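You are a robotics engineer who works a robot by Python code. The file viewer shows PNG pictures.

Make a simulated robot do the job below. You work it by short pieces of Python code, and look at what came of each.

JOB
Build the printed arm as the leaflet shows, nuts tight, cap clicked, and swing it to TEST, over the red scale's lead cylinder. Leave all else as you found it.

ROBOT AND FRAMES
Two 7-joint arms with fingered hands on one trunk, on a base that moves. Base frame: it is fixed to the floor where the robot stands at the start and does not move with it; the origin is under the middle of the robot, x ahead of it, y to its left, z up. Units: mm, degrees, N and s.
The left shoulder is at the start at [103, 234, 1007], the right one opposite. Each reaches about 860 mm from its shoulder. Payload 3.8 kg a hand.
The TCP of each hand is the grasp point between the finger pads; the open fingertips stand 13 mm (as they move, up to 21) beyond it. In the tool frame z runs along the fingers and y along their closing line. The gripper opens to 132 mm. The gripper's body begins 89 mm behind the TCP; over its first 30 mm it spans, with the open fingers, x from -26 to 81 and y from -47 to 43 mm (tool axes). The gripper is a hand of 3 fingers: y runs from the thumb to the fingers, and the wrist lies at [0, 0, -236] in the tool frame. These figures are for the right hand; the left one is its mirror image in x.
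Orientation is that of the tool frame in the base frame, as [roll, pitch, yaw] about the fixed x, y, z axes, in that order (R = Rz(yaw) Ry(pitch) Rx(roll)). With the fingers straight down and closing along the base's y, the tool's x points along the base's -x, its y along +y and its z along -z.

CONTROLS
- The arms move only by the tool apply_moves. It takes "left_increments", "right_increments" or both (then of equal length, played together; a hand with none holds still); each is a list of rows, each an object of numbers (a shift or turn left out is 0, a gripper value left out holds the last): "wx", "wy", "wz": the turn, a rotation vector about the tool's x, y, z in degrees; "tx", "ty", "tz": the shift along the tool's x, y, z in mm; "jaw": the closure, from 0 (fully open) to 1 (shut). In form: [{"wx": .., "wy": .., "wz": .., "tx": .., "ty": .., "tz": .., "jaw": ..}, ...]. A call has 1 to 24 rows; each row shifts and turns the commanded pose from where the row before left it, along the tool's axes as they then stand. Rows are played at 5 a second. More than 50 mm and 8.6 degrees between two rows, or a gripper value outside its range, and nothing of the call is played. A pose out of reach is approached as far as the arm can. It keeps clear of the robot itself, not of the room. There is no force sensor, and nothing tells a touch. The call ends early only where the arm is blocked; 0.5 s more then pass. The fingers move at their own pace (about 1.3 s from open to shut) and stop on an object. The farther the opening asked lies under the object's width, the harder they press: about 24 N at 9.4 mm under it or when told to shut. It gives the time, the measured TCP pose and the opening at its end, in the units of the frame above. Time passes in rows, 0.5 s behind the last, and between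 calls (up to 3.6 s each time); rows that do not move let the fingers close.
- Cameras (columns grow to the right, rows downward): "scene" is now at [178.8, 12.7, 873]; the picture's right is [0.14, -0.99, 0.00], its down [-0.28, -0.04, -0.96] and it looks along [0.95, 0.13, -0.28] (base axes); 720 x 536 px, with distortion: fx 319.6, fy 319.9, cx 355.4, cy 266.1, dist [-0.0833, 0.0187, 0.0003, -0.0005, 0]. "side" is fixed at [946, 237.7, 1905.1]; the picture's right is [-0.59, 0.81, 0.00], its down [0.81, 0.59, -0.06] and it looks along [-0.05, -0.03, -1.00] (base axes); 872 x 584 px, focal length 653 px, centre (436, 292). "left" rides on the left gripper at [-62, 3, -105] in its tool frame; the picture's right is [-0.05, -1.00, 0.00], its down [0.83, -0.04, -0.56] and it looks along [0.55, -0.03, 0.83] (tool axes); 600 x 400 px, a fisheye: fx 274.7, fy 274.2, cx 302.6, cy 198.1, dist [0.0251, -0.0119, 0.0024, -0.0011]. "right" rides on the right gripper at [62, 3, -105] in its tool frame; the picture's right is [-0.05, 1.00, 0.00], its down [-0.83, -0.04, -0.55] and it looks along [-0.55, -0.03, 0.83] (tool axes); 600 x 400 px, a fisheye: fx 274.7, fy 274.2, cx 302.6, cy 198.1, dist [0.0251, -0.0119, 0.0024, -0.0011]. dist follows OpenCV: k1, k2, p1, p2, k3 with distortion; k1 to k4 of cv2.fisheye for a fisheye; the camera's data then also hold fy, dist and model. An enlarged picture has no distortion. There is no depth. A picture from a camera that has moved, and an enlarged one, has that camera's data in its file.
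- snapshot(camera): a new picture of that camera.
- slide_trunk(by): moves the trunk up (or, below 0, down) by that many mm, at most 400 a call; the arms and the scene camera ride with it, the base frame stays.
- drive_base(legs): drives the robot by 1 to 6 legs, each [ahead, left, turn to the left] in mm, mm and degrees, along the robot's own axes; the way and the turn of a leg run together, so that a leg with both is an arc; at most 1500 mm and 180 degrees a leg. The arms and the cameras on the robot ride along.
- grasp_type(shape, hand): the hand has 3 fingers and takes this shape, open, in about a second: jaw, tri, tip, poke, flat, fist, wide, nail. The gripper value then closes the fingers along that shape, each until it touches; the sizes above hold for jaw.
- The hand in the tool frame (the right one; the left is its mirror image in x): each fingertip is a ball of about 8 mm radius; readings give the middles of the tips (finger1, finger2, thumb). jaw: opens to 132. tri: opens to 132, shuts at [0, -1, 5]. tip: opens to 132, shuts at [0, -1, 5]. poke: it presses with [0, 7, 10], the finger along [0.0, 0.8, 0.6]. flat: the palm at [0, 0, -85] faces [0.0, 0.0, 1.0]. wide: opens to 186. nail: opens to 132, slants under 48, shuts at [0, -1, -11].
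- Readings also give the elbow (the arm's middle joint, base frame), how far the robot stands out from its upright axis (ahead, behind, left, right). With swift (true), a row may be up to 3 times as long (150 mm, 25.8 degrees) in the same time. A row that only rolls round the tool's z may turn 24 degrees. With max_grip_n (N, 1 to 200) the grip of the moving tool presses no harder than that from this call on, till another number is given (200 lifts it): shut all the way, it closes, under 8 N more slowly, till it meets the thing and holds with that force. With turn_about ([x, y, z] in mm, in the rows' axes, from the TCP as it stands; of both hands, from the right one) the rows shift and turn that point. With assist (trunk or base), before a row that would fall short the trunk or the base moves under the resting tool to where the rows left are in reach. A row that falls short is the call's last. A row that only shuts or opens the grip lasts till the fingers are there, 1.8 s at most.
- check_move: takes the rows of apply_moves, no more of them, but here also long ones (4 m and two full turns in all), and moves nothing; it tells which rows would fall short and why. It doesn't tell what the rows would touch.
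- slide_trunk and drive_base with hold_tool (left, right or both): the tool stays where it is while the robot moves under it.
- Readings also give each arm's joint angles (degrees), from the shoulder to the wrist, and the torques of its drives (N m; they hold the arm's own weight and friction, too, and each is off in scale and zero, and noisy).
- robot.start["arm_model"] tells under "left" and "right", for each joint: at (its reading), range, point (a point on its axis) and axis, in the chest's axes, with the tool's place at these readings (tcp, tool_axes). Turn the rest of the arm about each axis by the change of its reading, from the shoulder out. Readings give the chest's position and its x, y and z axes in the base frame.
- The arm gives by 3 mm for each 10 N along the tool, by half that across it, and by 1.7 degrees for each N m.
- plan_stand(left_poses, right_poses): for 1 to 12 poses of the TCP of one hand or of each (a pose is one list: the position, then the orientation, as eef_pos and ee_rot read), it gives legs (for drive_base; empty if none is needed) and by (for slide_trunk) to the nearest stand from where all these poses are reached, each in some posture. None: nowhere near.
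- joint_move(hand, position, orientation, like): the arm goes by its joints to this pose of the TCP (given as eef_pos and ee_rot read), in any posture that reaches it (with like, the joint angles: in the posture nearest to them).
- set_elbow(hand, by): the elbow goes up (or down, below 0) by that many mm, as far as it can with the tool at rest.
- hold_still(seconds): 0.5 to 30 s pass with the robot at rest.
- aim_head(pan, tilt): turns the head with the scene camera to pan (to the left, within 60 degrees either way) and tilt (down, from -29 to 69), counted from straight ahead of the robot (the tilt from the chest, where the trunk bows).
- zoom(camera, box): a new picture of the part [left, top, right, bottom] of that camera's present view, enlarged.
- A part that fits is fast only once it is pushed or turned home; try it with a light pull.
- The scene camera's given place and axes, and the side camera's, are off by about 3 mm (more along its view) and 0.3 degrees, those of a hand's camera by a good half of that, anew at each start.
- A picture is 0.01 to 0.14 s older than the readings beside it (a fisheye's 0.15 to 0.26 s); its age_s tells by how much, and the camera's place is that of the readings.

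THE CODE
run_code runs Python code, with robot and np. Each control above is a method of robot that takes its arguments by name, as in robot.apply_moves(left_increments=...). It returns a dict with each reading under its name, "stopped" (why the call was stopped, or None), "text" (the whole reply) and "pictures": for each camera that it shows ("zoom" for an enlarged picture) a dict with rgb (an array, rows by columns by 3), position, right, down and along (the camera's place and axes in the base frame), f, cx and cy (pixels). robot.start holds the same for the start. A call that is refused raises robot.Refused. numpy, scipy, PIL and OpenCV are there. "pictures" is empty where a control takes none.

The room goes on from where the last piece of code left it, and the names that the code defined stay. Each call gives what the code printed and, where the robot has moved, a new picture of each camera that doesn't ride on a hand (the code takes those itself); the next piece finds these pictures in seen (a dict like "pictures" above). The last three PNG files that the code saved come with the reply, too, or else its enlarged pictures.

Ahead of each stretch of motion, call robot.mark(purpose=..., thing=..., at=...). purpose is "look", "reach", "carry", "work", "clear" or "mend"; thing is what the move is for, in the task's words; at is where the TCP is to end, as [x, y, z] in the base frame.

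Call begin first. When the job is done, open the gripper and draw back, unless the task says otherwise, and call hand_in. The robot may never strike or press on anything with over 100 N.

Request:
begin()

```text
The code runs in /workdir/runs/start0.
time: 0.0
left_eef_pos: [438.0, 211.4, 993.4]
left_ee_rot: [-179.9, 0.0, 180.0]
left_grip_width: 132.1
left_shape: jaw
left_fingertips: [[-11.4, 74.0, 4.7], [11.8, 74.6, 4.7], [-0.5, -75.4, 3.6]]
left_joint angles: [123.7, 76.4, -49.4, 110.4, -64.7, 115.2, -19.1]
left_joint torques: [7.68, 1.68, 6.43, -2.19, 0.01, 0.09, 0.04]
left_elbow: [325.6, 450.7, 1091.0]
right_eef_pos: [401.1, -177.9, 921.0]
right_ee_rot: [180.0, 0.4, -180.0]
right_grip_width: 132.0
right_shape: jaw
right_fingertips: [[11.5, 73.9, 5.1], [-12.0, 73.4, 4.9], [0.0, -74.9, 4.1]]
right_joint angles: [106.2, 68.5, -35.8, 124.6, 109.7, -115.2, -4.8]
right_joint torques: [11.74, 4.22, 4.55, 0.83, 0.08, -0.24, 0.13]
right_elbow: [349.3, -440.4, 1019.0]
trunk travel left (down, up): [-300.0, 182.0]
robot x, y, heading: [1.2, -0.6, -0.0]
stands out: [525.0, 289.0, 525.0, 515.0]
chest position: [55.3, -0.3, 1002.2]
chest axes: [[0.8433, 0.0, -0.5375], [0.0, 1.0, 0.0], [0.5375, 0.0, 0.8433]]
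head pan, tilt: [7.8, 16.3]
at 0 s; pictures: scene, side
```

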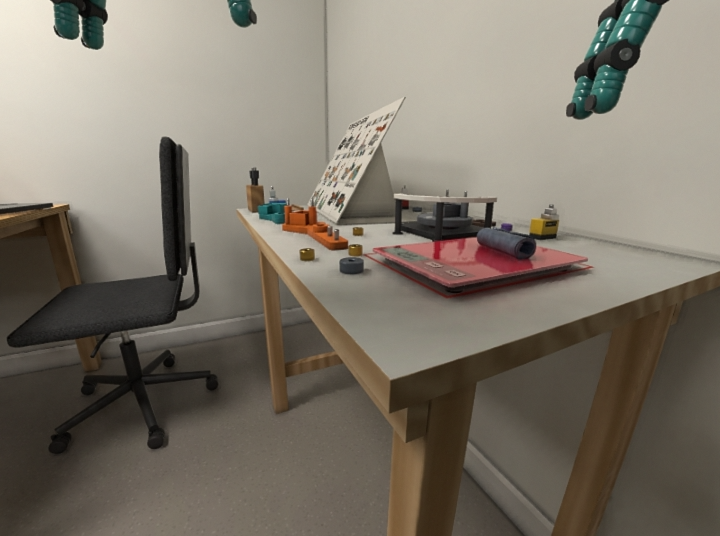

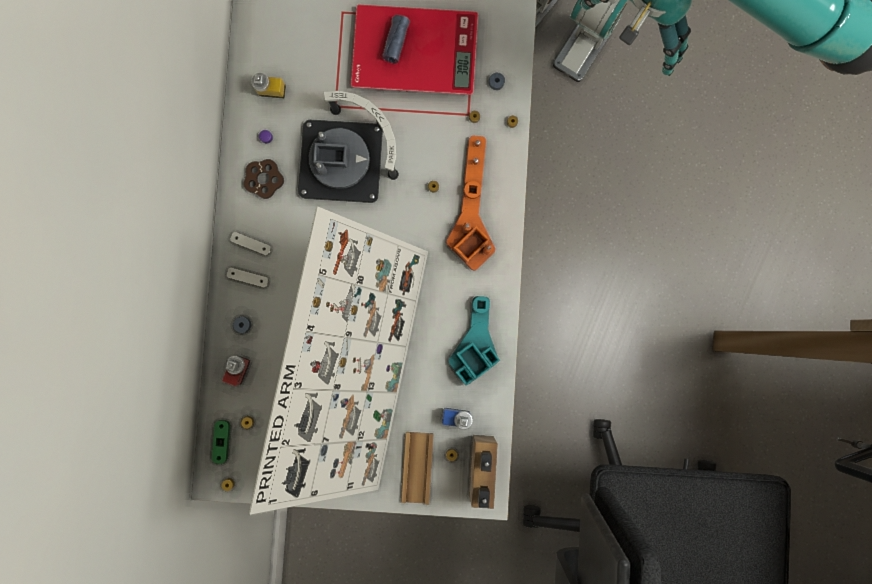

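```python
from PIL import Image
import json
def save(p,name):
    Image.fromarray(np.asarray(p['rgb']).astype(np.uint8)).save(name)
def Z(cam,box,name=None):
    r=robot.zoom(camera=cam,box=box)
    p=r['pictures']['zoom']
    if name: save(p,name)
    return p
print(robot.start.keys())
print({k:v for k,v in robot.start['pictures']['side'].items() if k!='rgb'})
print({k:v for k,v in robot.start['pictures']['scene'].items() if k!='rgb'})
print(robot.start['arm_model'])
p=Z('side',[230,190,450,530],'a.png'); print(p['rgb'].shape,{k:v for k,v in p.items() if k!='rgb'})
```

```text
dict_keys(['stopped', 'text', 'time', 'left_eef_pos', 'left_ee_rot', 'left_grip_width', 'left_shape', 'left_fingertips', 'left_joint angles', 'left_joint torques', 'left_elbow', 'right_eef_pos', 'right_ee_rot', 'right_grip_width', 'right_shape', 'right_fingertips', 'right_joint angles', 'right_joint torques', 'right_elbow', 'trunk travel left (down, up)', 'robot x, y, heading', 'stands out', 'chest position', 'chest axes', 'head pan, tilt', 'pictures', 'arm_model'])
{'position': array([ 946. ,  237.7, 1905.1]), 'right': array([-0.587 ,  0.8096,  0.    ]), 'down': array([ 0.8082,  0.586 , -0.0588]), 'along': array([-0.0476, -0.0345, -0.9983]), 'f': 653.2, 'cx': 436.0, 'cy': 292.0, 'age_s': 0.016}
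{'position': array([178.8,  12.7, 873. ]), 'right': array([ 0.1355, -0.9908,  0.    ]), 'down': array([-0.2788, -0.0381, -0.9596]), 'along': array([ 0.9507,  0.13  , -0.2814]), 'f': 319.6, 'cx': 355.4, 'cy': 266.1, 'fy': 319.9, 'dist': array([-0.0833,  0.0187,  0.0003, -0.0005,  0.    ]), 'model': 'radial', 'age_s': 0.027}
{'left': {'at': [123.72, 76.42, -49.39, 110.42, -64.68, 115.16, -19.09], 'range': [[-66.0, 170.0], [-23.0, 147.0], [-147.0, 147.0], [2.0, 144.0], [-164.0, 164.0], [-115.0, 115.0], [-172.0, 172.0]], 'point': [[20.0, 173.9, 0.0], [37.0, 233.5, 30.3], [78.1, 304.8, 81.1], [179.5, 452.2, 221.8], [195.2, 384.6, 293.4], [199.5, 211.6, 398.2], [229.1, 211.6, 351.9]], 'axis': [[0.0, -0.9553, -0.2955], [-0.5552, -0.2458, 0.7946], [-0.4256, -0.7369, -0.5253], [0.8866, -0.2233, -0.405], [-0.0212, 0.8551, -0.518], [0.7968, 0.3275, 0.5079], [-0.5376, 0.0002, 0.8432]], 'slides': [False, False, False, False, False, False, False], 'tcp': [326.6, 211.5, 198.9], 'tool_axes': [[-0.8432, -0.0005, -0.5376], [-0.0003, 1.0, -0.0004], [0.5376, -0.0002, -0.8432]]}, 'right': {'at': [106.21, 68.51, -35.83, 124.59, 109.7, -115.17, -4.8], 'range': [[-66.0, 170.0], [-23.0, 147.0], [-147.0, 147.0], [2.0, 144.0], [-164.0, 164.0], [-115.0, 115.0], [-172.0, 172.0]], 'point': [[20.0, -173.9, 0.0], [39.6, -235.2, 24.9], [97.6, -302.4, 63.4], [239.3, -440.8, 175.4], [241.7, -361.4, 235.7], [208.2, -178.8, 316.3], [237.9, -178.9, 270.0]], 'axis': [[0.0, -0.9553, 0.2955], [0.2791, -0.2838, -0.9174], [0.6001, -0.6943, 0.3973], [-0.7712, -0.3702, 0.5179], [-0.1657, 0.9023, 0.3981], [0.8386, -0.0835, 0.5383], [0.5401, -0.0008, -0.8416]], 'slides': [False, False, False, False, False, False, False], 'tcp': [335.9, -179.0, 117.4], 'tool_axes': [[-0.8416, -0.0002, -0.5401], [0.0002, 1.0, -0.0008],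 [0.5401, -0.0008, -0.8416]]}}
(584, 872, 3) {'position': array([ 946. ,  237.7, 1905.1]), 'right': array([-0.587 ,  0.8096,  0.    ]), 'down': array([ 0.8082,  0.586 , -0.0588]), 'along': array([-0.0476, -0.0345, -0.9983]), 'f': 1121.9, 'cx': 600.9, 'cy': 175.2, 'age_s': 0.016}
at 0 s; pictures: a.png
```

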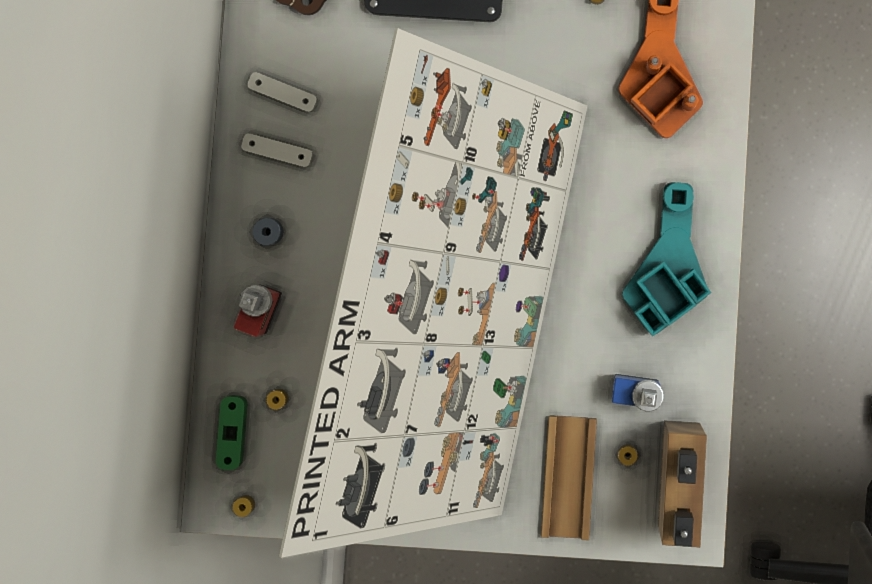

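```python
import cv2
def mosaic(cam,box,S=6):
    # returns image of box enlarged by S 
    W,H=872,584
    l,t,r,b=box
    out=np.zeros((int((b-t)*S),int((r-l)*S),3),np.uint8)
    base=robot.snapshot(camera=cam)['pictures'][cam]
    w,h=W/S,H/S
    ys=np.arange(t,b,h-4); xs=np.arange(l,r,w-4)
    for y in ys:
        for x in xs:
            x0=min(x,W-w); y0=min(y,H-h)
            p=Z(cam,[x0,y0,x0+w,y0+h])
            s=p['f']/base['f']
            # out px (u,v): base px = l+u/S ; zoom px=(base-cx)*s+cxz
            M=np.array([[s/S,0,(l-base['cx'])*s+p['cx']],[0,s/S,(t-base['cy'])*s+p['cy']]])
            im=cv2.warpAffine(np.asarray(p['rgb']).astype(np.uint8),M,(out.shape[1],out.shape[0]),flags=cv2.INTER_CUBIC|cv2.WARP_INVERSE_MAP)
            m=cv2.warpAffine(np.ones(p['rgb'].shape[:2],np.uint8),M,(out.shape[1],out.shape[0]),flags=cv2.INTER_NEAREST|cv2.WARP_INVERSE_MAP)
            m=cv2.erode(m,np.ones((5,5),np.uint8))
            out[m>0]=im[m>0]
    return out
big=mosaic('side',[180,0,540,530])
Image.fromarray(big).save('big0.png')
print(big.shape)
def bp(x,y): return [(x-180)*6,y*6]
src=np.float32([bp(250.5,514),bp(317,207),bp(428,251),bp(379,490)])
Wd,Hd=2400,1600
Hm=cv2.getPerspectiveTransform(src,np.float32([[0,0],[Wd,0],[Wd,Hd],[0,Hd]]))
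leaf=cv2.warpPerspective(big,Hm,(Wd,Hd),flags=cv2.INTER_CUBIC)
Image.fromarray(leaf).save('leaf.png')
```

```text
(3180, 2160, 3)
at 0 s; pictures: none, as the robot has not moved
```

View /workdir/runs/start0/leaf.png

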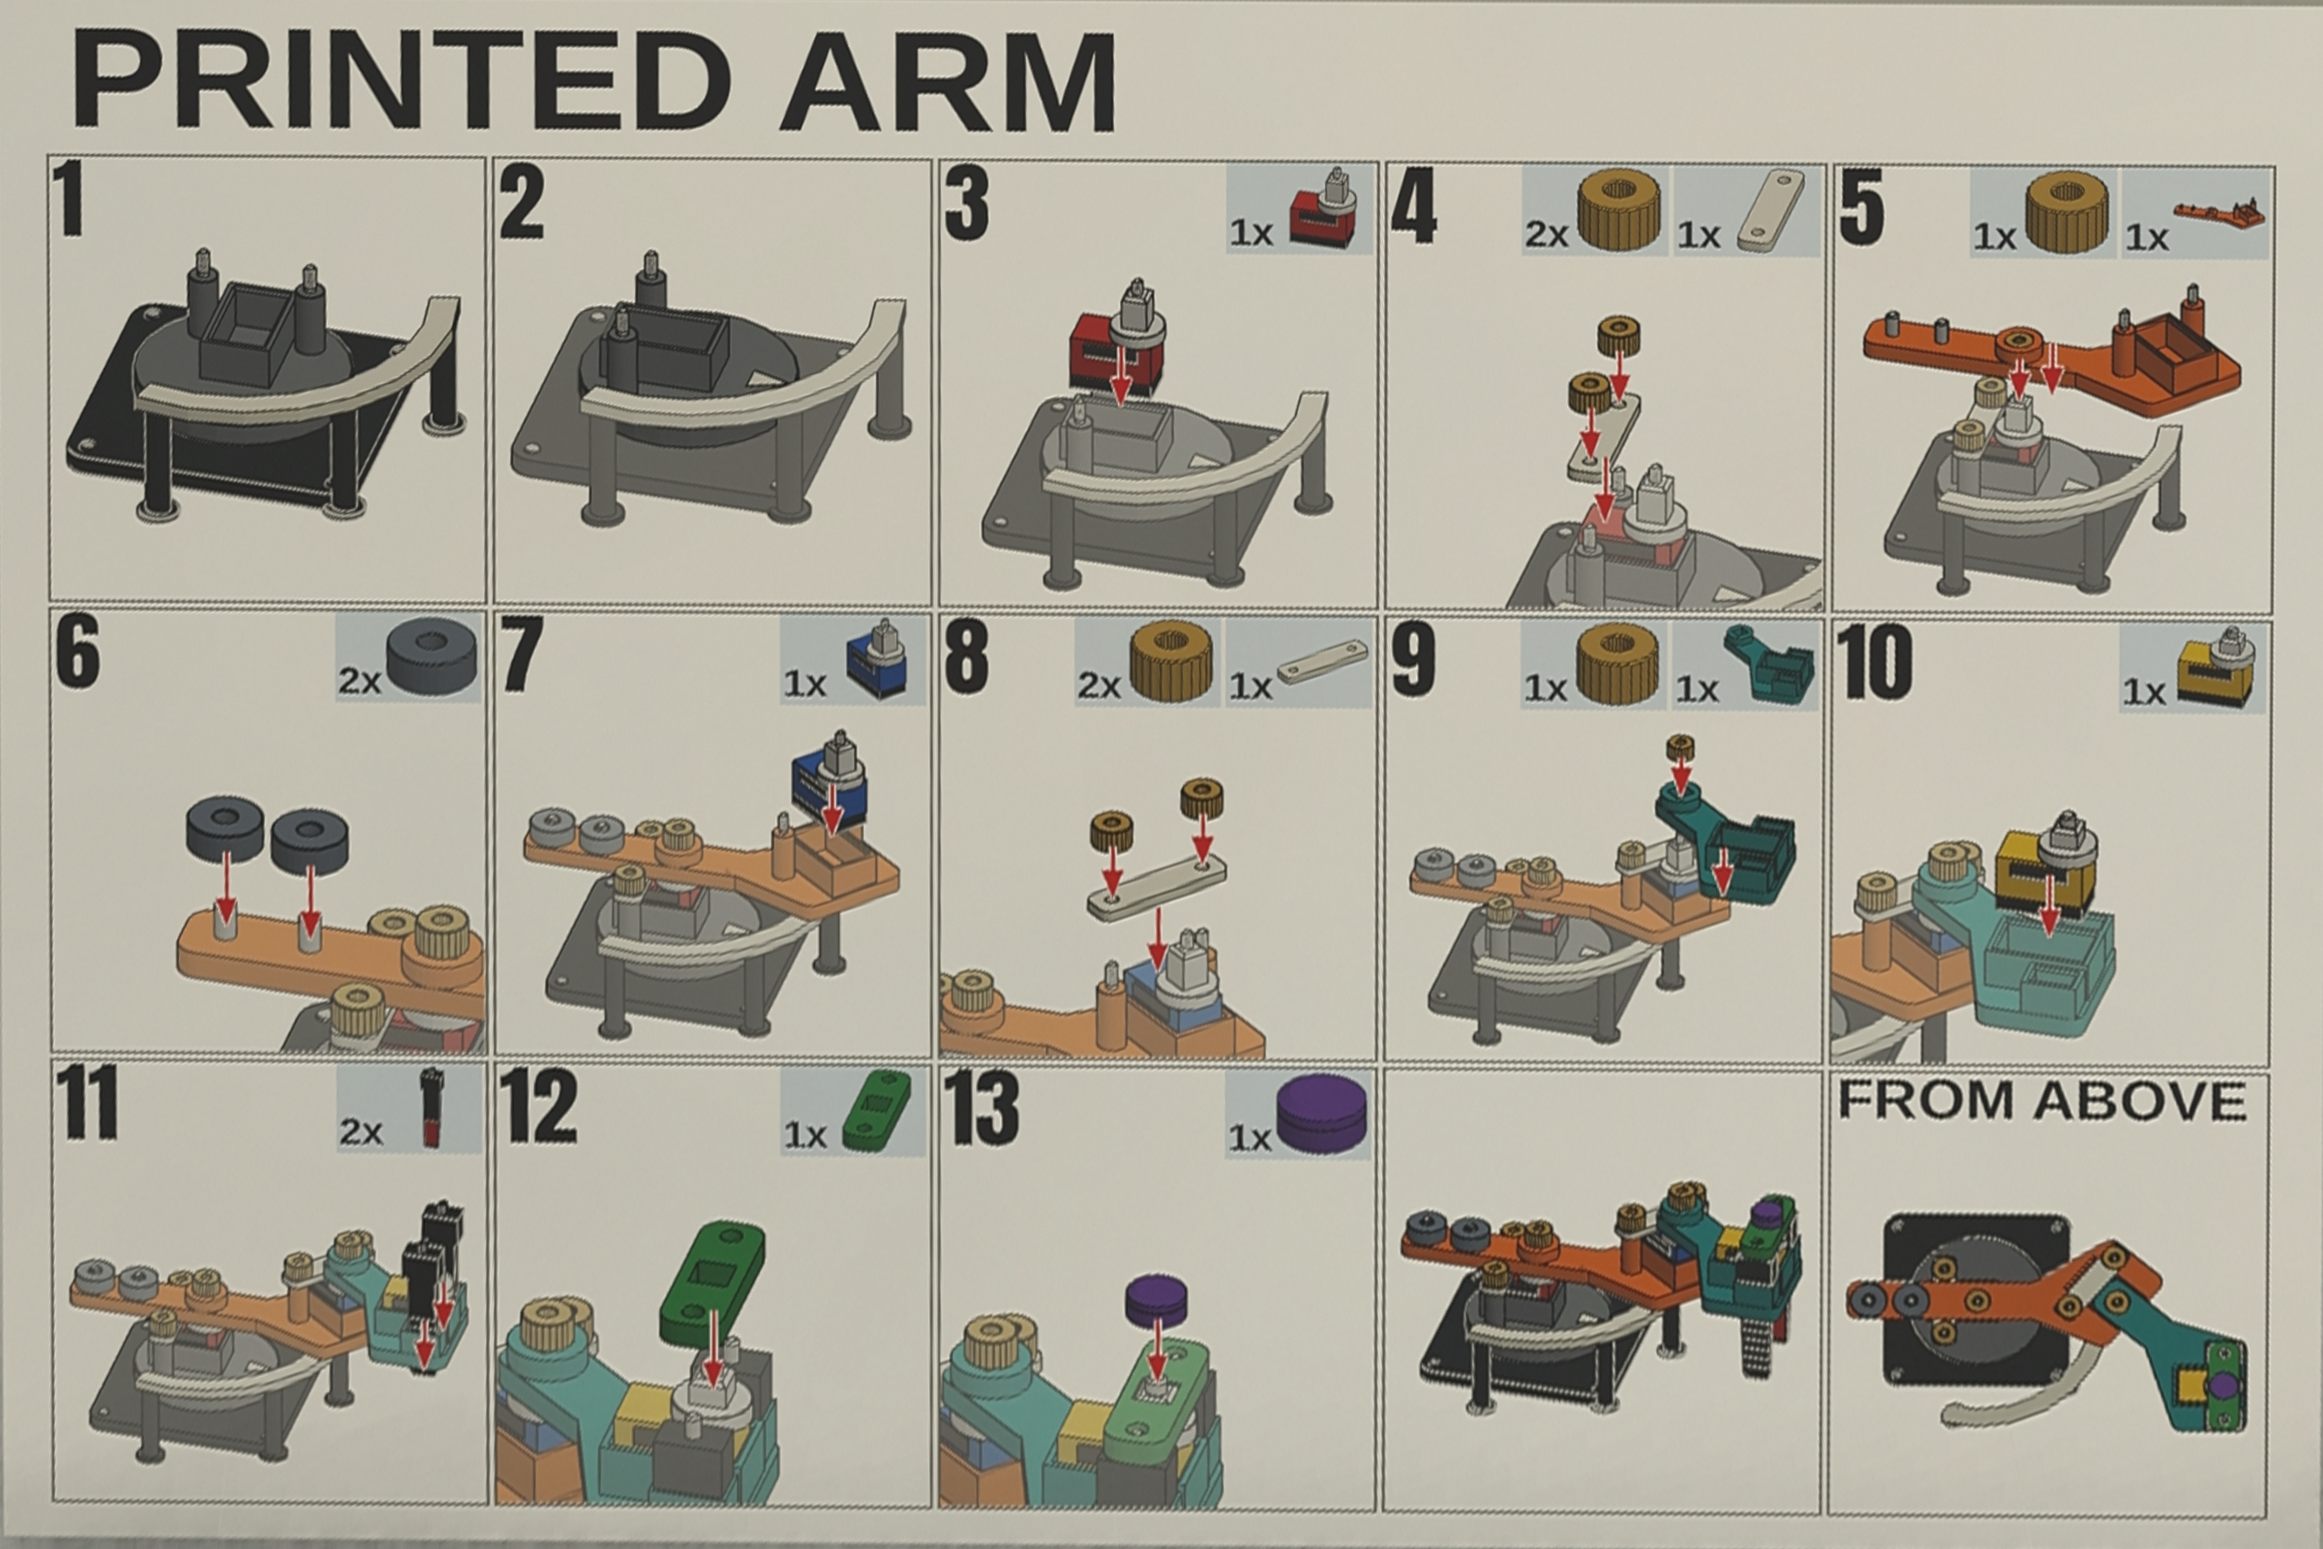

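```python
Image.fromarray(big[0:1600]).save('t1.png')
Image.fromarray(big[1500:]).save('t2.png')
```

```text
at 0 s; pictures: none, as the robot has not moved
```

View /workdir/runs/start0/t1.png

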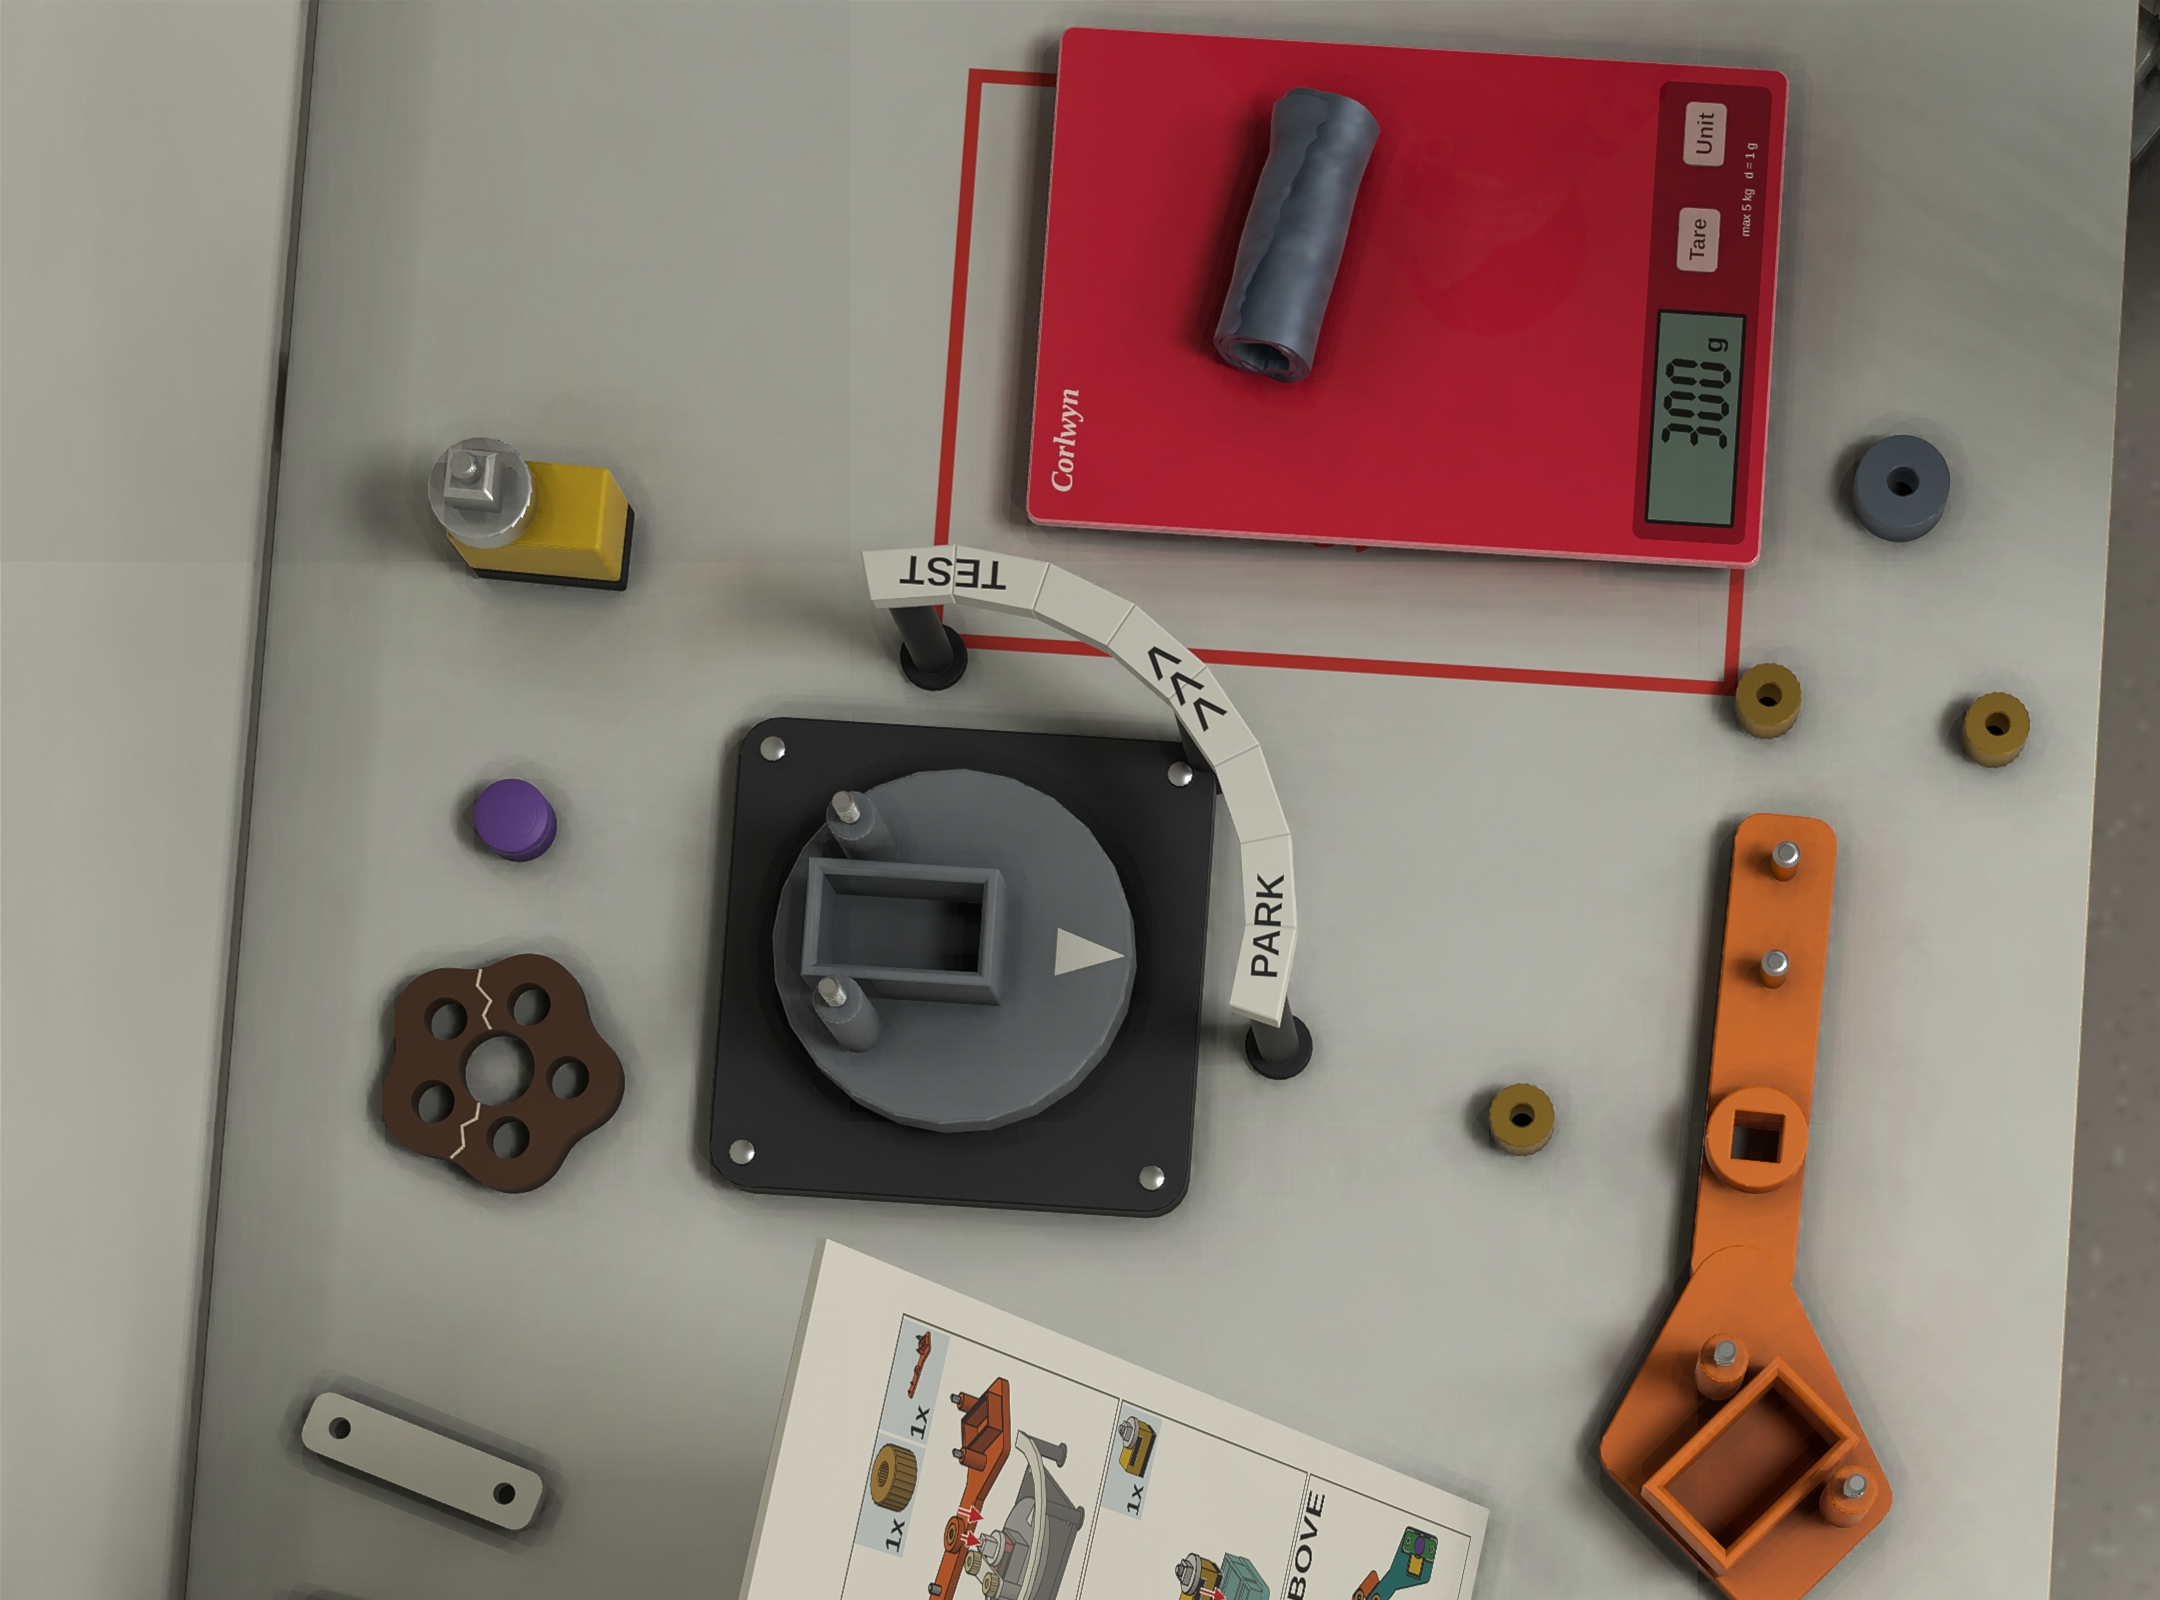

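View /workdir/runs/start0/t2.png

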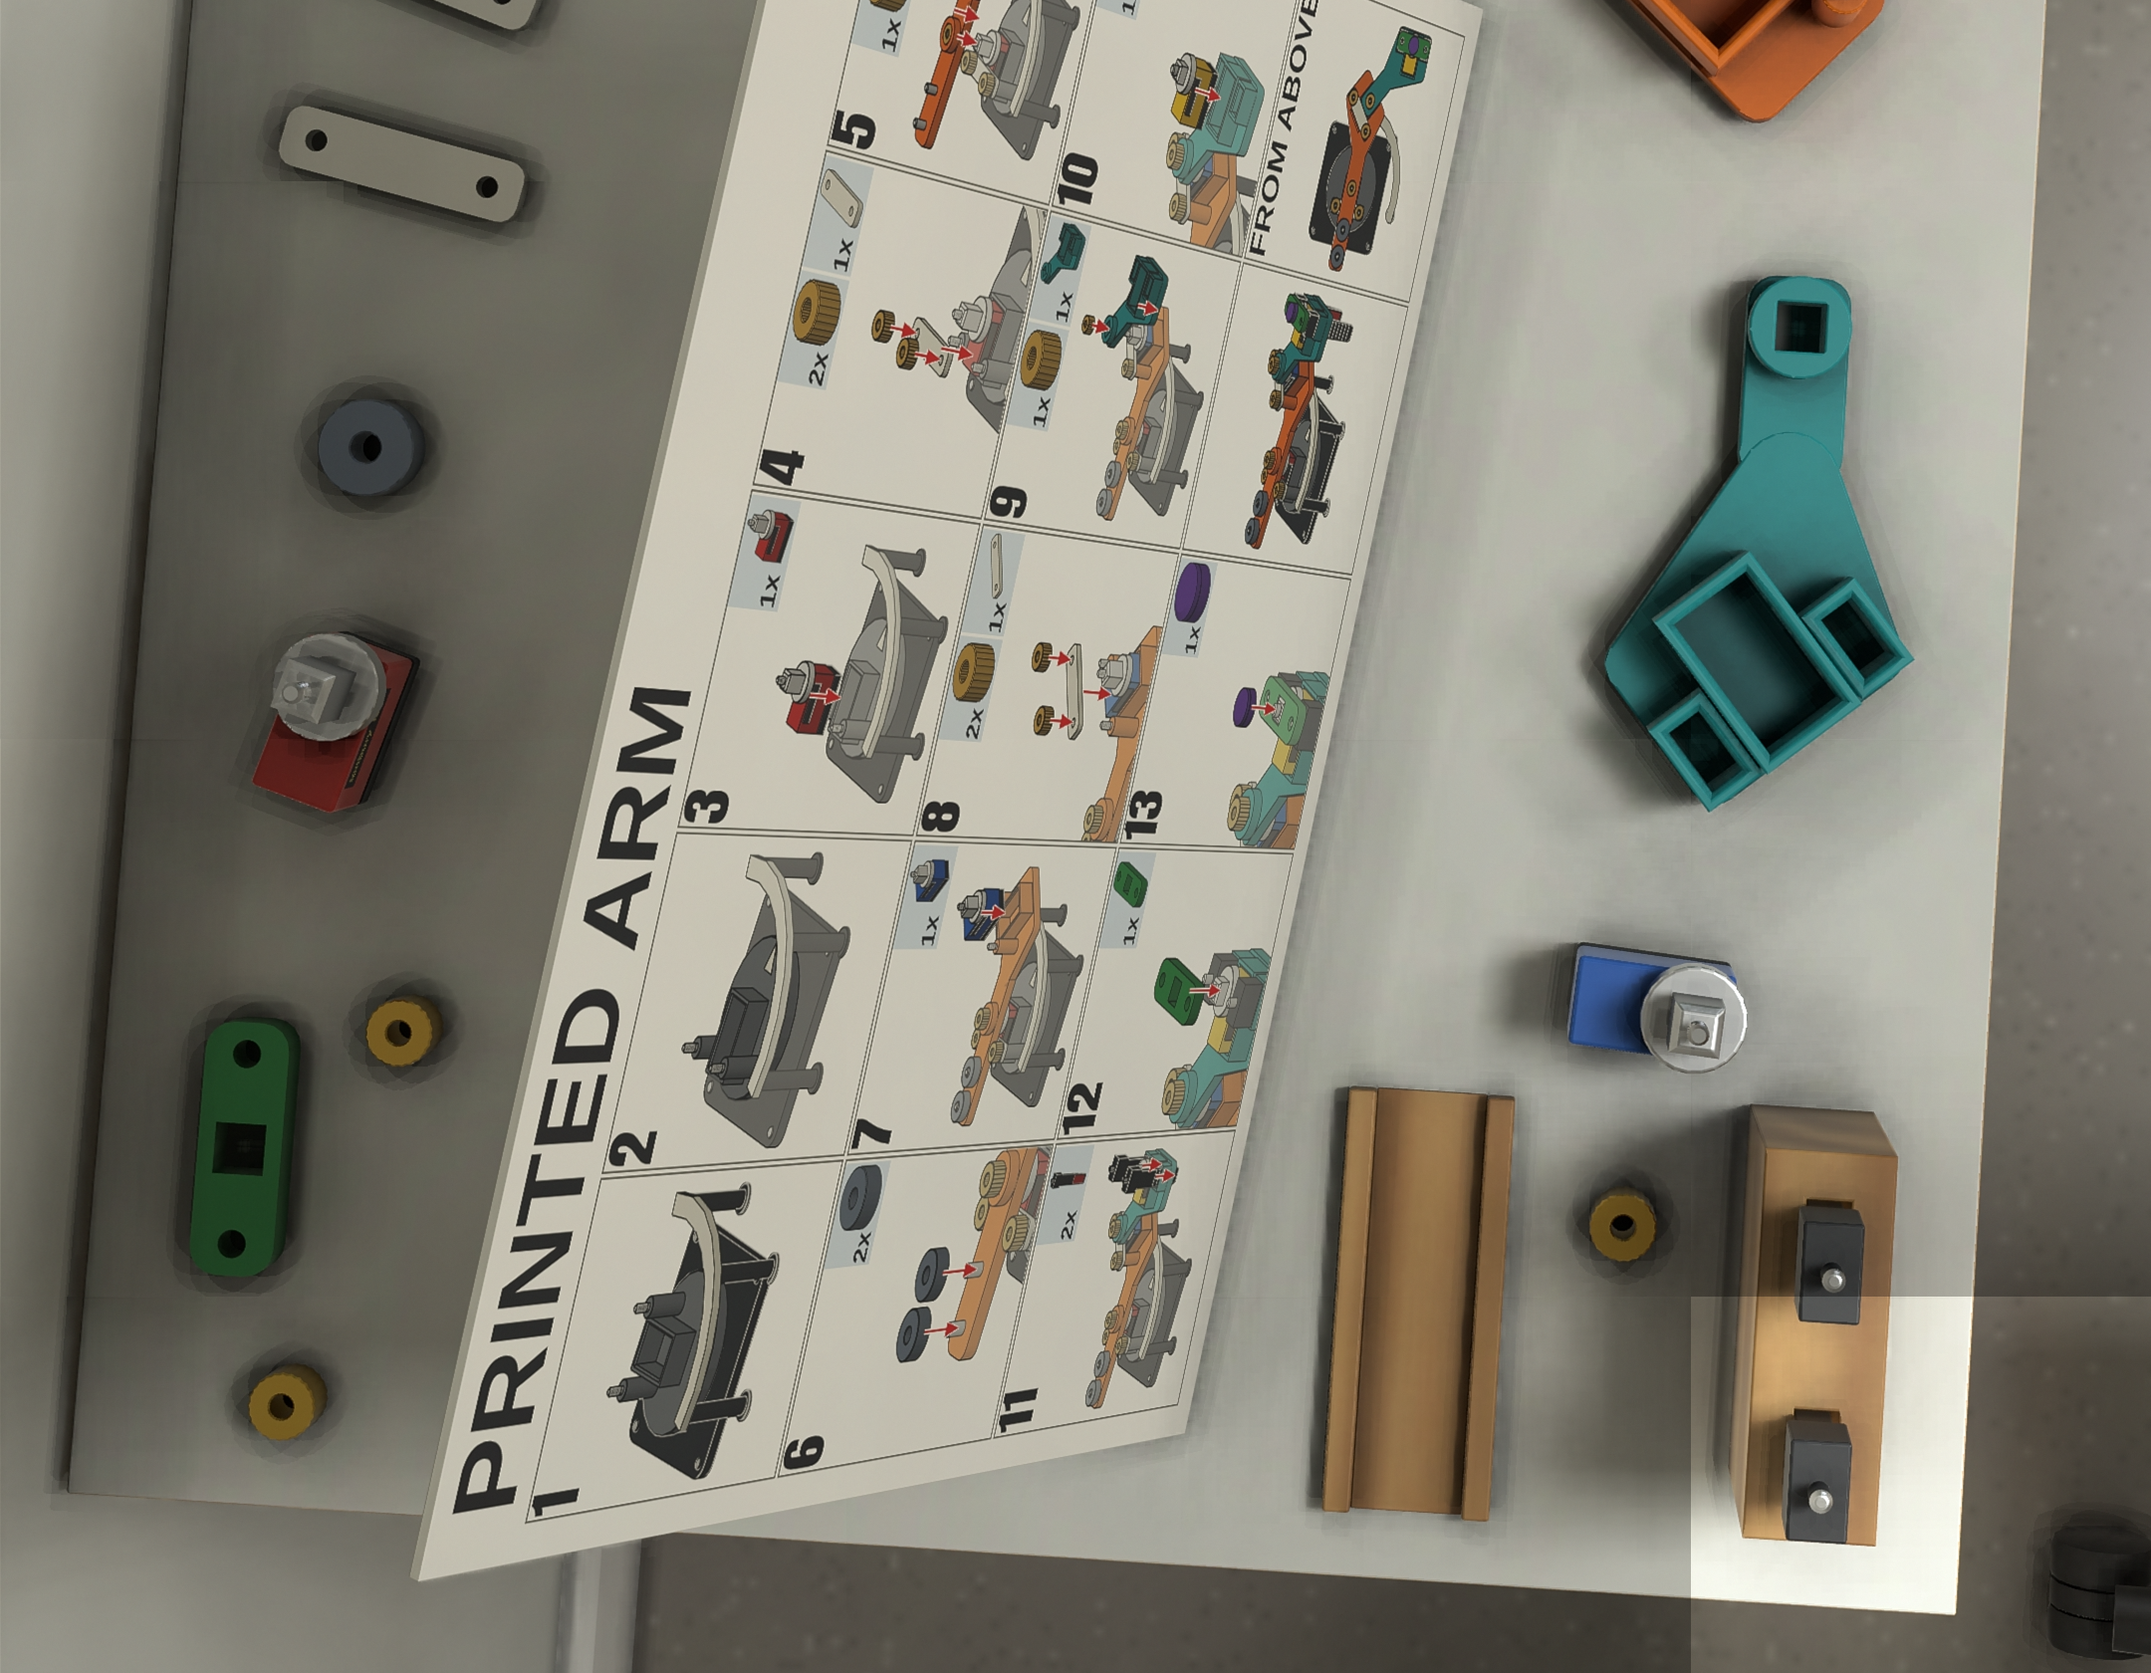

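```python
zs={}
zs['A']=Z('scene',[385,165,505,254],'a.png')
zs['B']=Z('scene',[240,160,360,249],'b.png')
zs['C']=Z('scene',[275,195,395,284],'c.png')
for k in zs: print({a:b for a,b in zs[k].items() if a!='rgb'})
```

```text
{'position': array([178.8,  12.7, 873. ]), 'right': array([ 0.1355, -0.9908,  0.    ]), 'down': array([-0.2788, -0.0381, -0.9596]), 'along': array([ 0.9507,  0.13  , -0.2814]), 'f': 1855.0, 'cx': -172.2, 'cy': 606.2, 'age_s': 0.027}
{'position': array([178.8,  12.7, 873. ]), 'right': array([ 0.1355, -0.9908,  0.    ]), 'down': array([-0.2788, -0.0381, -0.9596]), 'along': array([ 0.9507,  0.13  , -0.2814]), 'f': 1882.4, 'cx': 692.7, 'cy': 638.4, 'age_s': 0.027}
{'position': array([178.8,  12.7, 873. ]), 'right': array([ 0.1355, -0.9908,  0.    ]), 'down': array([-0.2788, -0.0381, -0.9596]), 'along': array([ 0.9507,  0.13  , -0.2814]), 'f': 1902.2, 'cx': 482.9, 'cy': 429.9, 'age_s': 0.027}
at 0 s; pictures: a.png, b.png, c.png
```

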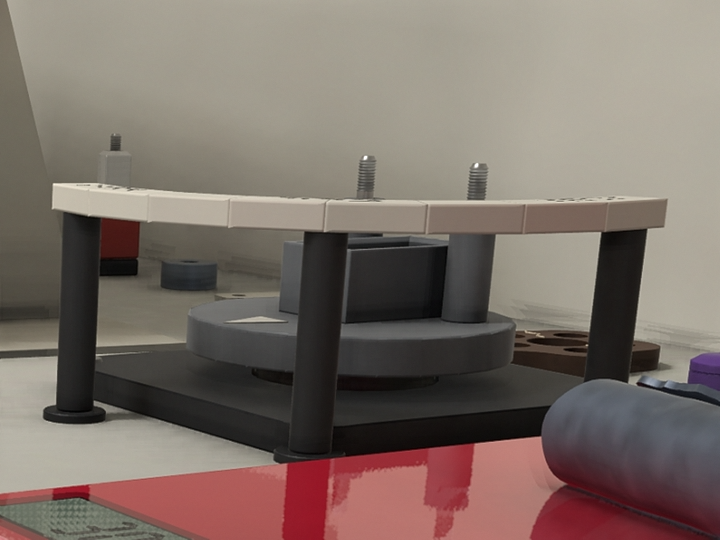

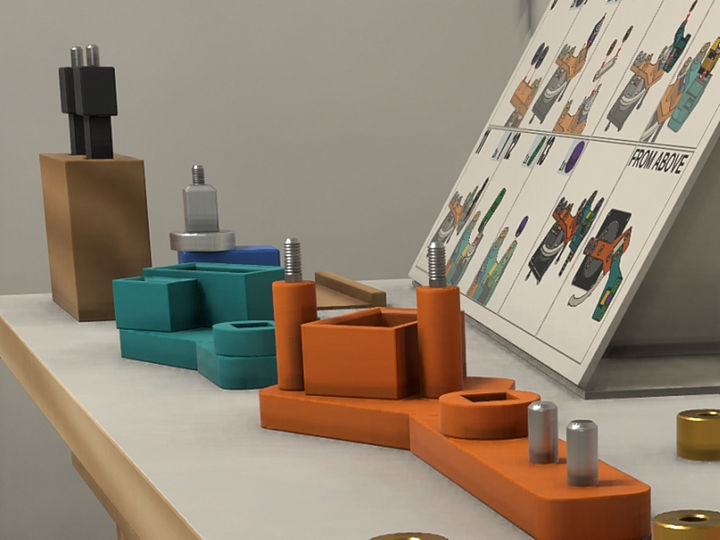

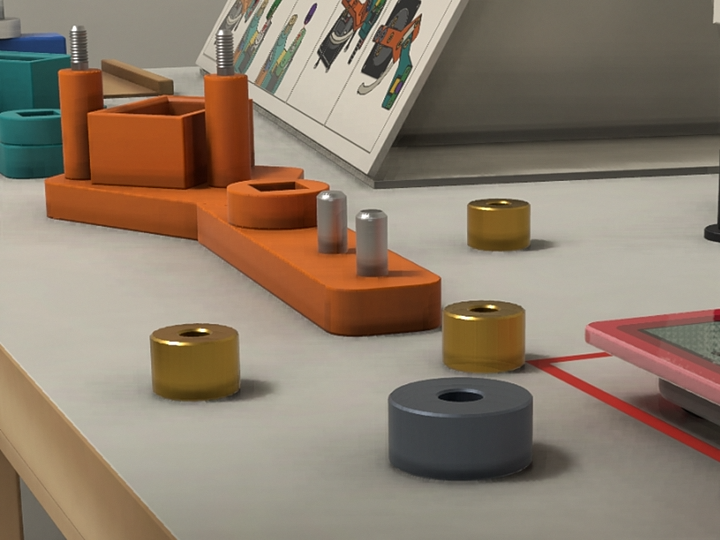

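```python
from scipy.spatial.transform import Rotation as Rot
np.set_printoptions(precision=2,suppress=True,linewidth=160)
def ray(p,u,v):
    x=(u-p['cx'])/p['f']; y=(v-p['cy'])/p.get('fy',p['f'])
    m=p.get('model')
    if m=='radial':
        K=np.eye(3); q=cv2.undistortPoints(np.array([[[x,y]]],float),K,np.array(p['dist'],float))[0,0]; x,y=q
    elif m is not None:
        K=np.eye(3); q=cv2.fisheye.undistortPoints(np.array([[[x,y]]],float),K,np.array(p['dist'],float)[:4])[0,0]; x,y=q
    d=np.array(p['along'])+x*np.array(p['right'])+y*np.array(p['down'])
    return np.array(p['position'],float),d/np.linalg.norm(d)
def tri(*rays):
    A=np.zeros((3,3));b=np.zeros(3)
    for o,d in rays:
        M=np.eye(3)-np.outer(d,d);A+=M;b+=M@o
    X=np.linalg.solve(A,b)
    return X,[np.linalg.norm((np.eye(3)-np.outer(d,d))@(X-o)) for o,d in rays]
side0=dict(robot.start['pictures']['side'])
bigc=dict(side0); bigc['f']=side0['f']*6; bigc['cx']=(436-180)*6; bigc['cy']=292*6; bigc['rgb']=big
P={'nutA':((1997,724),'C',(195,332)),'nutB':((1769,694),'C',(485,308)),'nutC':((1521,1115),'C',(498,203)),
'w1':((1903,481),'C',(460,396)),'pin1':((1786,853),'C',(371,211)),'pin2':((1775,962),'C',(332,193)),
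'os1':((1725,1351),'C',(225,30)),'os2':((1855,1484),'C',(78,27)),'bs1':((845,802),'A',(478,164)),'bs2':((831,989),'A',(368,156)),
'outline':((1733,689),'C',(536,363)),'blue':((1707,2540),'B',(197,166)),'red':((291,2196),'A',(116,135)),'f1':((1840,2786),'B',(92,46)),'f2':((1828,3007),'B',(77,47)),
'ohub':((1758,1137),'C',(277,186)),'thub':((1808,1828),'B',(251,324)),'w2':((366,1948),'A',(189,262)),'ptr':((1124,956),'A',(225,322))}
for k,(a,c,b) in P.items():
    X,e=tri(ray(bigc,*a),ray(zs[c],*b)); print(k,X,np.round(e,2))
```

```text
nutA [569.09 130.13 777.07] [0.9 0.9]
nutB [600.88  70.82 777.07] [0.89 0.89]
nutC [744.44  85.8  777.09] [0.35 0.35]
w1 [525.91  65.46 776.72] [0.87 0.87]
pin1 [640.45 104.55 791.97] [0.6 0.6]
pin2 [668.13 120.5  791.67] [0.67 0.67]
os1 [773.55 176.8  825.17] [0.62 0.62]
os2 [782.48 227.89 824.91] [0.4 0.4]
bs1 [ 794.73 -107.44  842.44] [0.33 0.33]
bs2 [838.92 -79.8  842.53] [0.68 0.68]
outline [601.96  59.25 764.17] [1.05 1.05]
blue [1040.38  363.05  837.5 ] [0.05 0.05]
red [1191.     -1.49  836.53] [0.36 0.36]
f1 [1065.98  420.84  891.32] [0.27 0.27]
f2 [1112.78  450.47  891.85] [0.13 0.13]
ohub [711.21 145.96 786.2 ] [0.58 0.58]
thub [864.69 274.71 786.95] [0.03 0.03]
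w2 [1135.33  -39.82  777.06] [0.61 0.61]
ptr [776.99 -31.51 794.27] [0.46 0.46]
at 0 s; pictures: none, as the robot has not moved
```

```python
def hit(p,u,v,z):
    o,d=ray(p,u,v); return o+d*(z-o[2])/d[2]
ZT=764.5
e1=hit(bigc,2140,0,ZT); e2=hit(bigc,1964,3120,ZT); e3=hit(bigc,68,2997,ZT); e4=hit(bigc,318,0,ZT)
Yt=(e2-e1)/np.linalg.norm(e2-e1); Xt=np.cross(Yt,[0,0,1.])
HEAD=np.degrees(np.arctan2(Xt[1],Xt[0])); print(HEAD,e1,e2,e3,e4)
cb=np.mean([hit(bigc,*q,ZT+12) for q in [(772,748),(1180,774),(742,1151),(1151,1178)]],0)
O=e1+Yt*((cb-e1)@Yt); O[2]=0
RT=np.array([Xt,Yt,[0,0,1]]).T
def T(p): return RT.T@(np.asarray(p,float)-O)
def B(p): return RT@np.asarray(p,float)+O
print(O,T(cb),[T(e) for e in (e1,e2,e3,e4)])
for k,(a,c,b) in P.items():
    X,e=tri(ray(bigc,*a),ray(zs[c],*b)); print(k,T(X))
print('robot',T([1.2,-0.6,0]), 'cam',T(side0['position']))
for k,q,z in [('chair seat',(600,466),450),('chair seat2',(790,482),450),('wheel',(601,427),30),('wheel2',(531,516),30),('table2 leg',(714,342),0),('basecorner',(556,67),100)]:
    print(k,T(hit(side0,*q,z)))
for k,q in [('a',(1997,724)),('b',(1769,694))]: pass
print('table corner', T(hit(robot.start['pictures']['scene'],390,379,ZT)),T(hit(robot.start['pictures']['scene'],237,209,ZT)))
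print('leaflet', [T(tri(ray(side0,*a),ray(robot.start['pictures']['scene'],*b))[0]) for a,b in [((317,207),(405,97)),((428,251),(336,222))]])
```

```text
-57.71108355822252 [360.04  36.23 764.5 ] [1136.77  527.05  764.5 ] [1427.16   67.68  764.5 ] [ 680.26 -405.42  764.5 ]
[627.87 205.48   0.  ] [329.1   0.  776.5] [array([   0.  , -316.83,  764.5 ]), array([  0.  , 601.98, 764.5 ]), array([543.46, 602.08, 764.5 ]), array([ 544.42, -282.05,  764.5 ])]
nutA [ 32.29 -89.94 777.07]
nutB [ 99.41 -94.75 777.07]
nutC [163.44  34.61 777.09]
w1 [  63.9  -160.99  776.72]
pin1 [ 92.03 -43.28 791.97]
pin2 [ 93.34 -11.37 791.67]
os1 [102.07 107.83 825.17]
os2 [ 63.64 142.67 824.91]
bs1 [353.66 -26.1  842.44]
bs2 [353.91  26.02 842.53]
outline [ 109.78 -100.02  764.17]
blue [ 87.15 432.9  837.5 ]
red [475.78 365.49 836.53]
f1 [ 51.97 485.41 891.32]
f2 [ 51.92 540.79 891.85]
ohub [ 94.83  38.65 786.2 ]
thub [ 67.98 237.18 786.95]
w2 [478.45 297.95 777.06]
ptr [280.    -0.54 794.27]
robot [-160.55 -639.85    0.  ] cam [ 142.7   286.15 1905.1 ]
chair seat [-235.84  559.83  450.  ]
chair seat2 [-653.53  567.84  450.  ]
wheel [-342.58  529.48   30.  ]
wheel2 [-157.83  790.06   30.  ]
table2 leg [-666.36  268.02    0.  ]
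basecorner [-148.31 -477.11  100.  ]
table corner [   2.39 -354.55  764.5 ] [  1.05 600.61 764.5 ]
leaflet [array([ 314.79,  129.33, 1027.47]), array([165.57, 148.94, 772.32])]
at 0 s; pictures: none, as the robot has not moved
```

```python
def S(cam,name=None):
    p=robot.snapshot(camera=cam)['pictures'][cam]
    if name: save(p,name)
    return p
pl=S('left','a.png'); pr=S('right','b.png')
print({a:b for a,b in pl.items() if a!='rgb'})
Z('side',[520,0,872,236],'c.png')
sc=robot.start['pictures']['scene']
for z in (720,760): print(T(hit(sc,69,205,z)),T(hit(sc,0,216,z)))
print(T(hit(sc,92,368,0)), T(hit(sc,280,412,0)),T(hit(sc,157,446,0)),T(hit(sc,60,450,0)),T(hit(sc,212,389,0)))
```

```text
{'position': array([ 499.4,  214.5, 1099. ]), 'right': array([ 0.05, -1.  ,  0.  ]), 'down': array([-0.83, -0.04,  0.56]), 'along': array([-0.55, -0.03, -0.83]), 'f': 274.7, 'cx': 302.6, 'cy': 198.1, 'fy': 274.2, 'dist': array([ 0.03, -0.01,  0.  , -0.  ]), 'model': 'fisheye', 'age_s': 0.246}
[-873.42 1873.01  720.  ] [-967.98 1367.95  720.  ]
[-665.18 1257.16  760.  ] [-735.03  884.14  760.  ]
[-706.81 1174.25    0.  ] [ 72.23 540.71   0.  ] [-351.1  536.1    0. ] [-659.27  638.18    0.  ] [-166.54  790.84    0.  ]
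at 0 s; pictures: a.png, b.png, c.png
```

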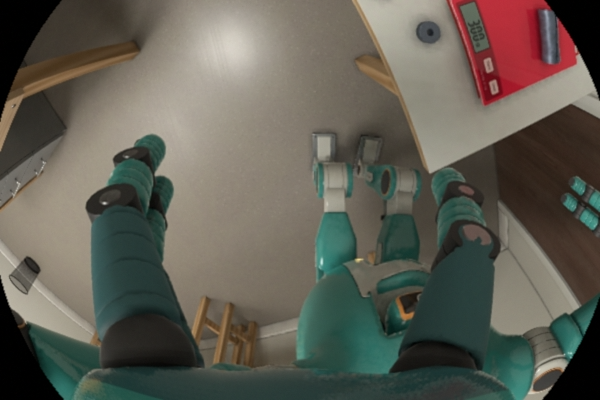

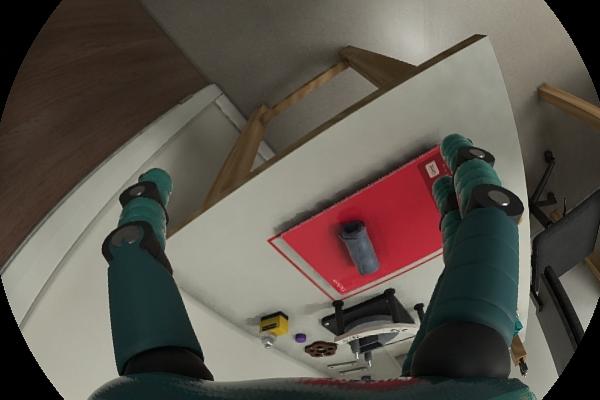

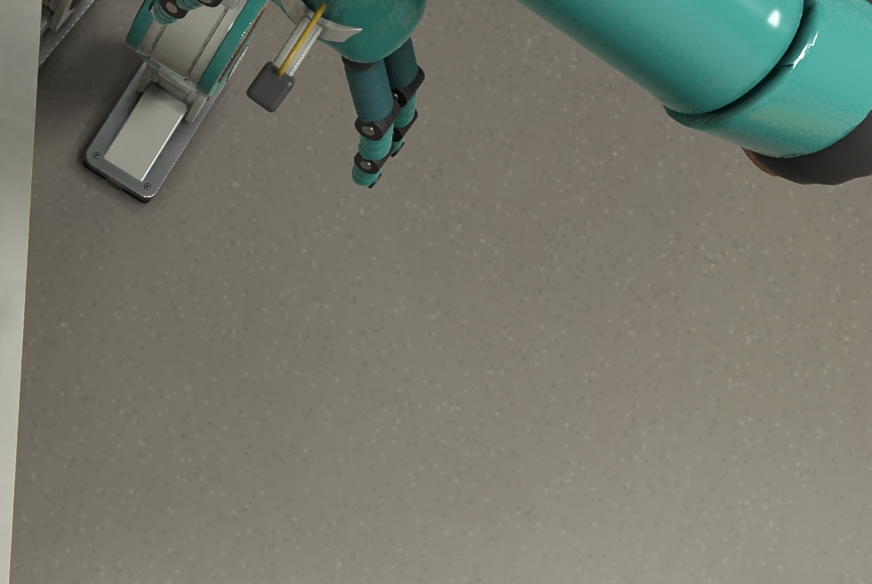

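```python
robot.mark(purpose='reach',thing='red servo behind the leaflet',at=B([470,380,1100]).tolist())
r=robot.slide_trunk(by=180)
print(r['text'])
pl=S('left','a.png')
```

```text
time: 2.9
left_eef_pos: [440.9, 210.3, 1172.4]
left_ee_rot: [-179.8, -0.2, 180.0]
left_grip_width: 132.1
left_shape: jaw
left_fingertips: [[-11.4, 74.0, 4.7], [11.8, 74.6, 4.7], [-0.5, -75.4, 3.6]]
left_joint angles: [97.1, 62.5, -50.6, 94.9, -74.7, 115.0, -30.8]
left_joint torques: [9.73, 3.23, 7.37, -0.46, 0.08, 0.19, 0.04]
left_elbow: [279.8, 426.0, 1279.0]
right_eef_pos: [402.8, -179.1, 1097.7]
right_ee_rot: [-179.9, -0.3, 179.9]
right_grip_width: 132.0
right_shape: jaw
right_fingertips: [[11.5, 73.9, 5.1], [-12.0, 73.4, 4.9], [0.0, -74.9, 4.1]]
right_joint angles: [84.1, 58.3, -43.2, 109.7, 100.3, -113.2, -18.5]
right_joint torques: [14.38, 5.36, 5.63, 1.92, 0.18, -0.35, 0.17]
right_elbow: [288.9, -424.3, 1212.4]
trunk travel left (down, up): [-480.0, 2.0]
robot x, y, heading: [1.3, -0.6, -0.0]
stands out: [527.0, 280.0, 500.0, 500.0]
chest position: [-14.8, -0.2, 1181.5]
chest axes: [[0.9911, 0.0, -0.1329], [0.0, 1.0, 0.0], [0.1329, 0.0, 0.9911]]
head pan, tilt: [7.8, 16.4]
at 3 s; pictures: scene, side, a.png
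```

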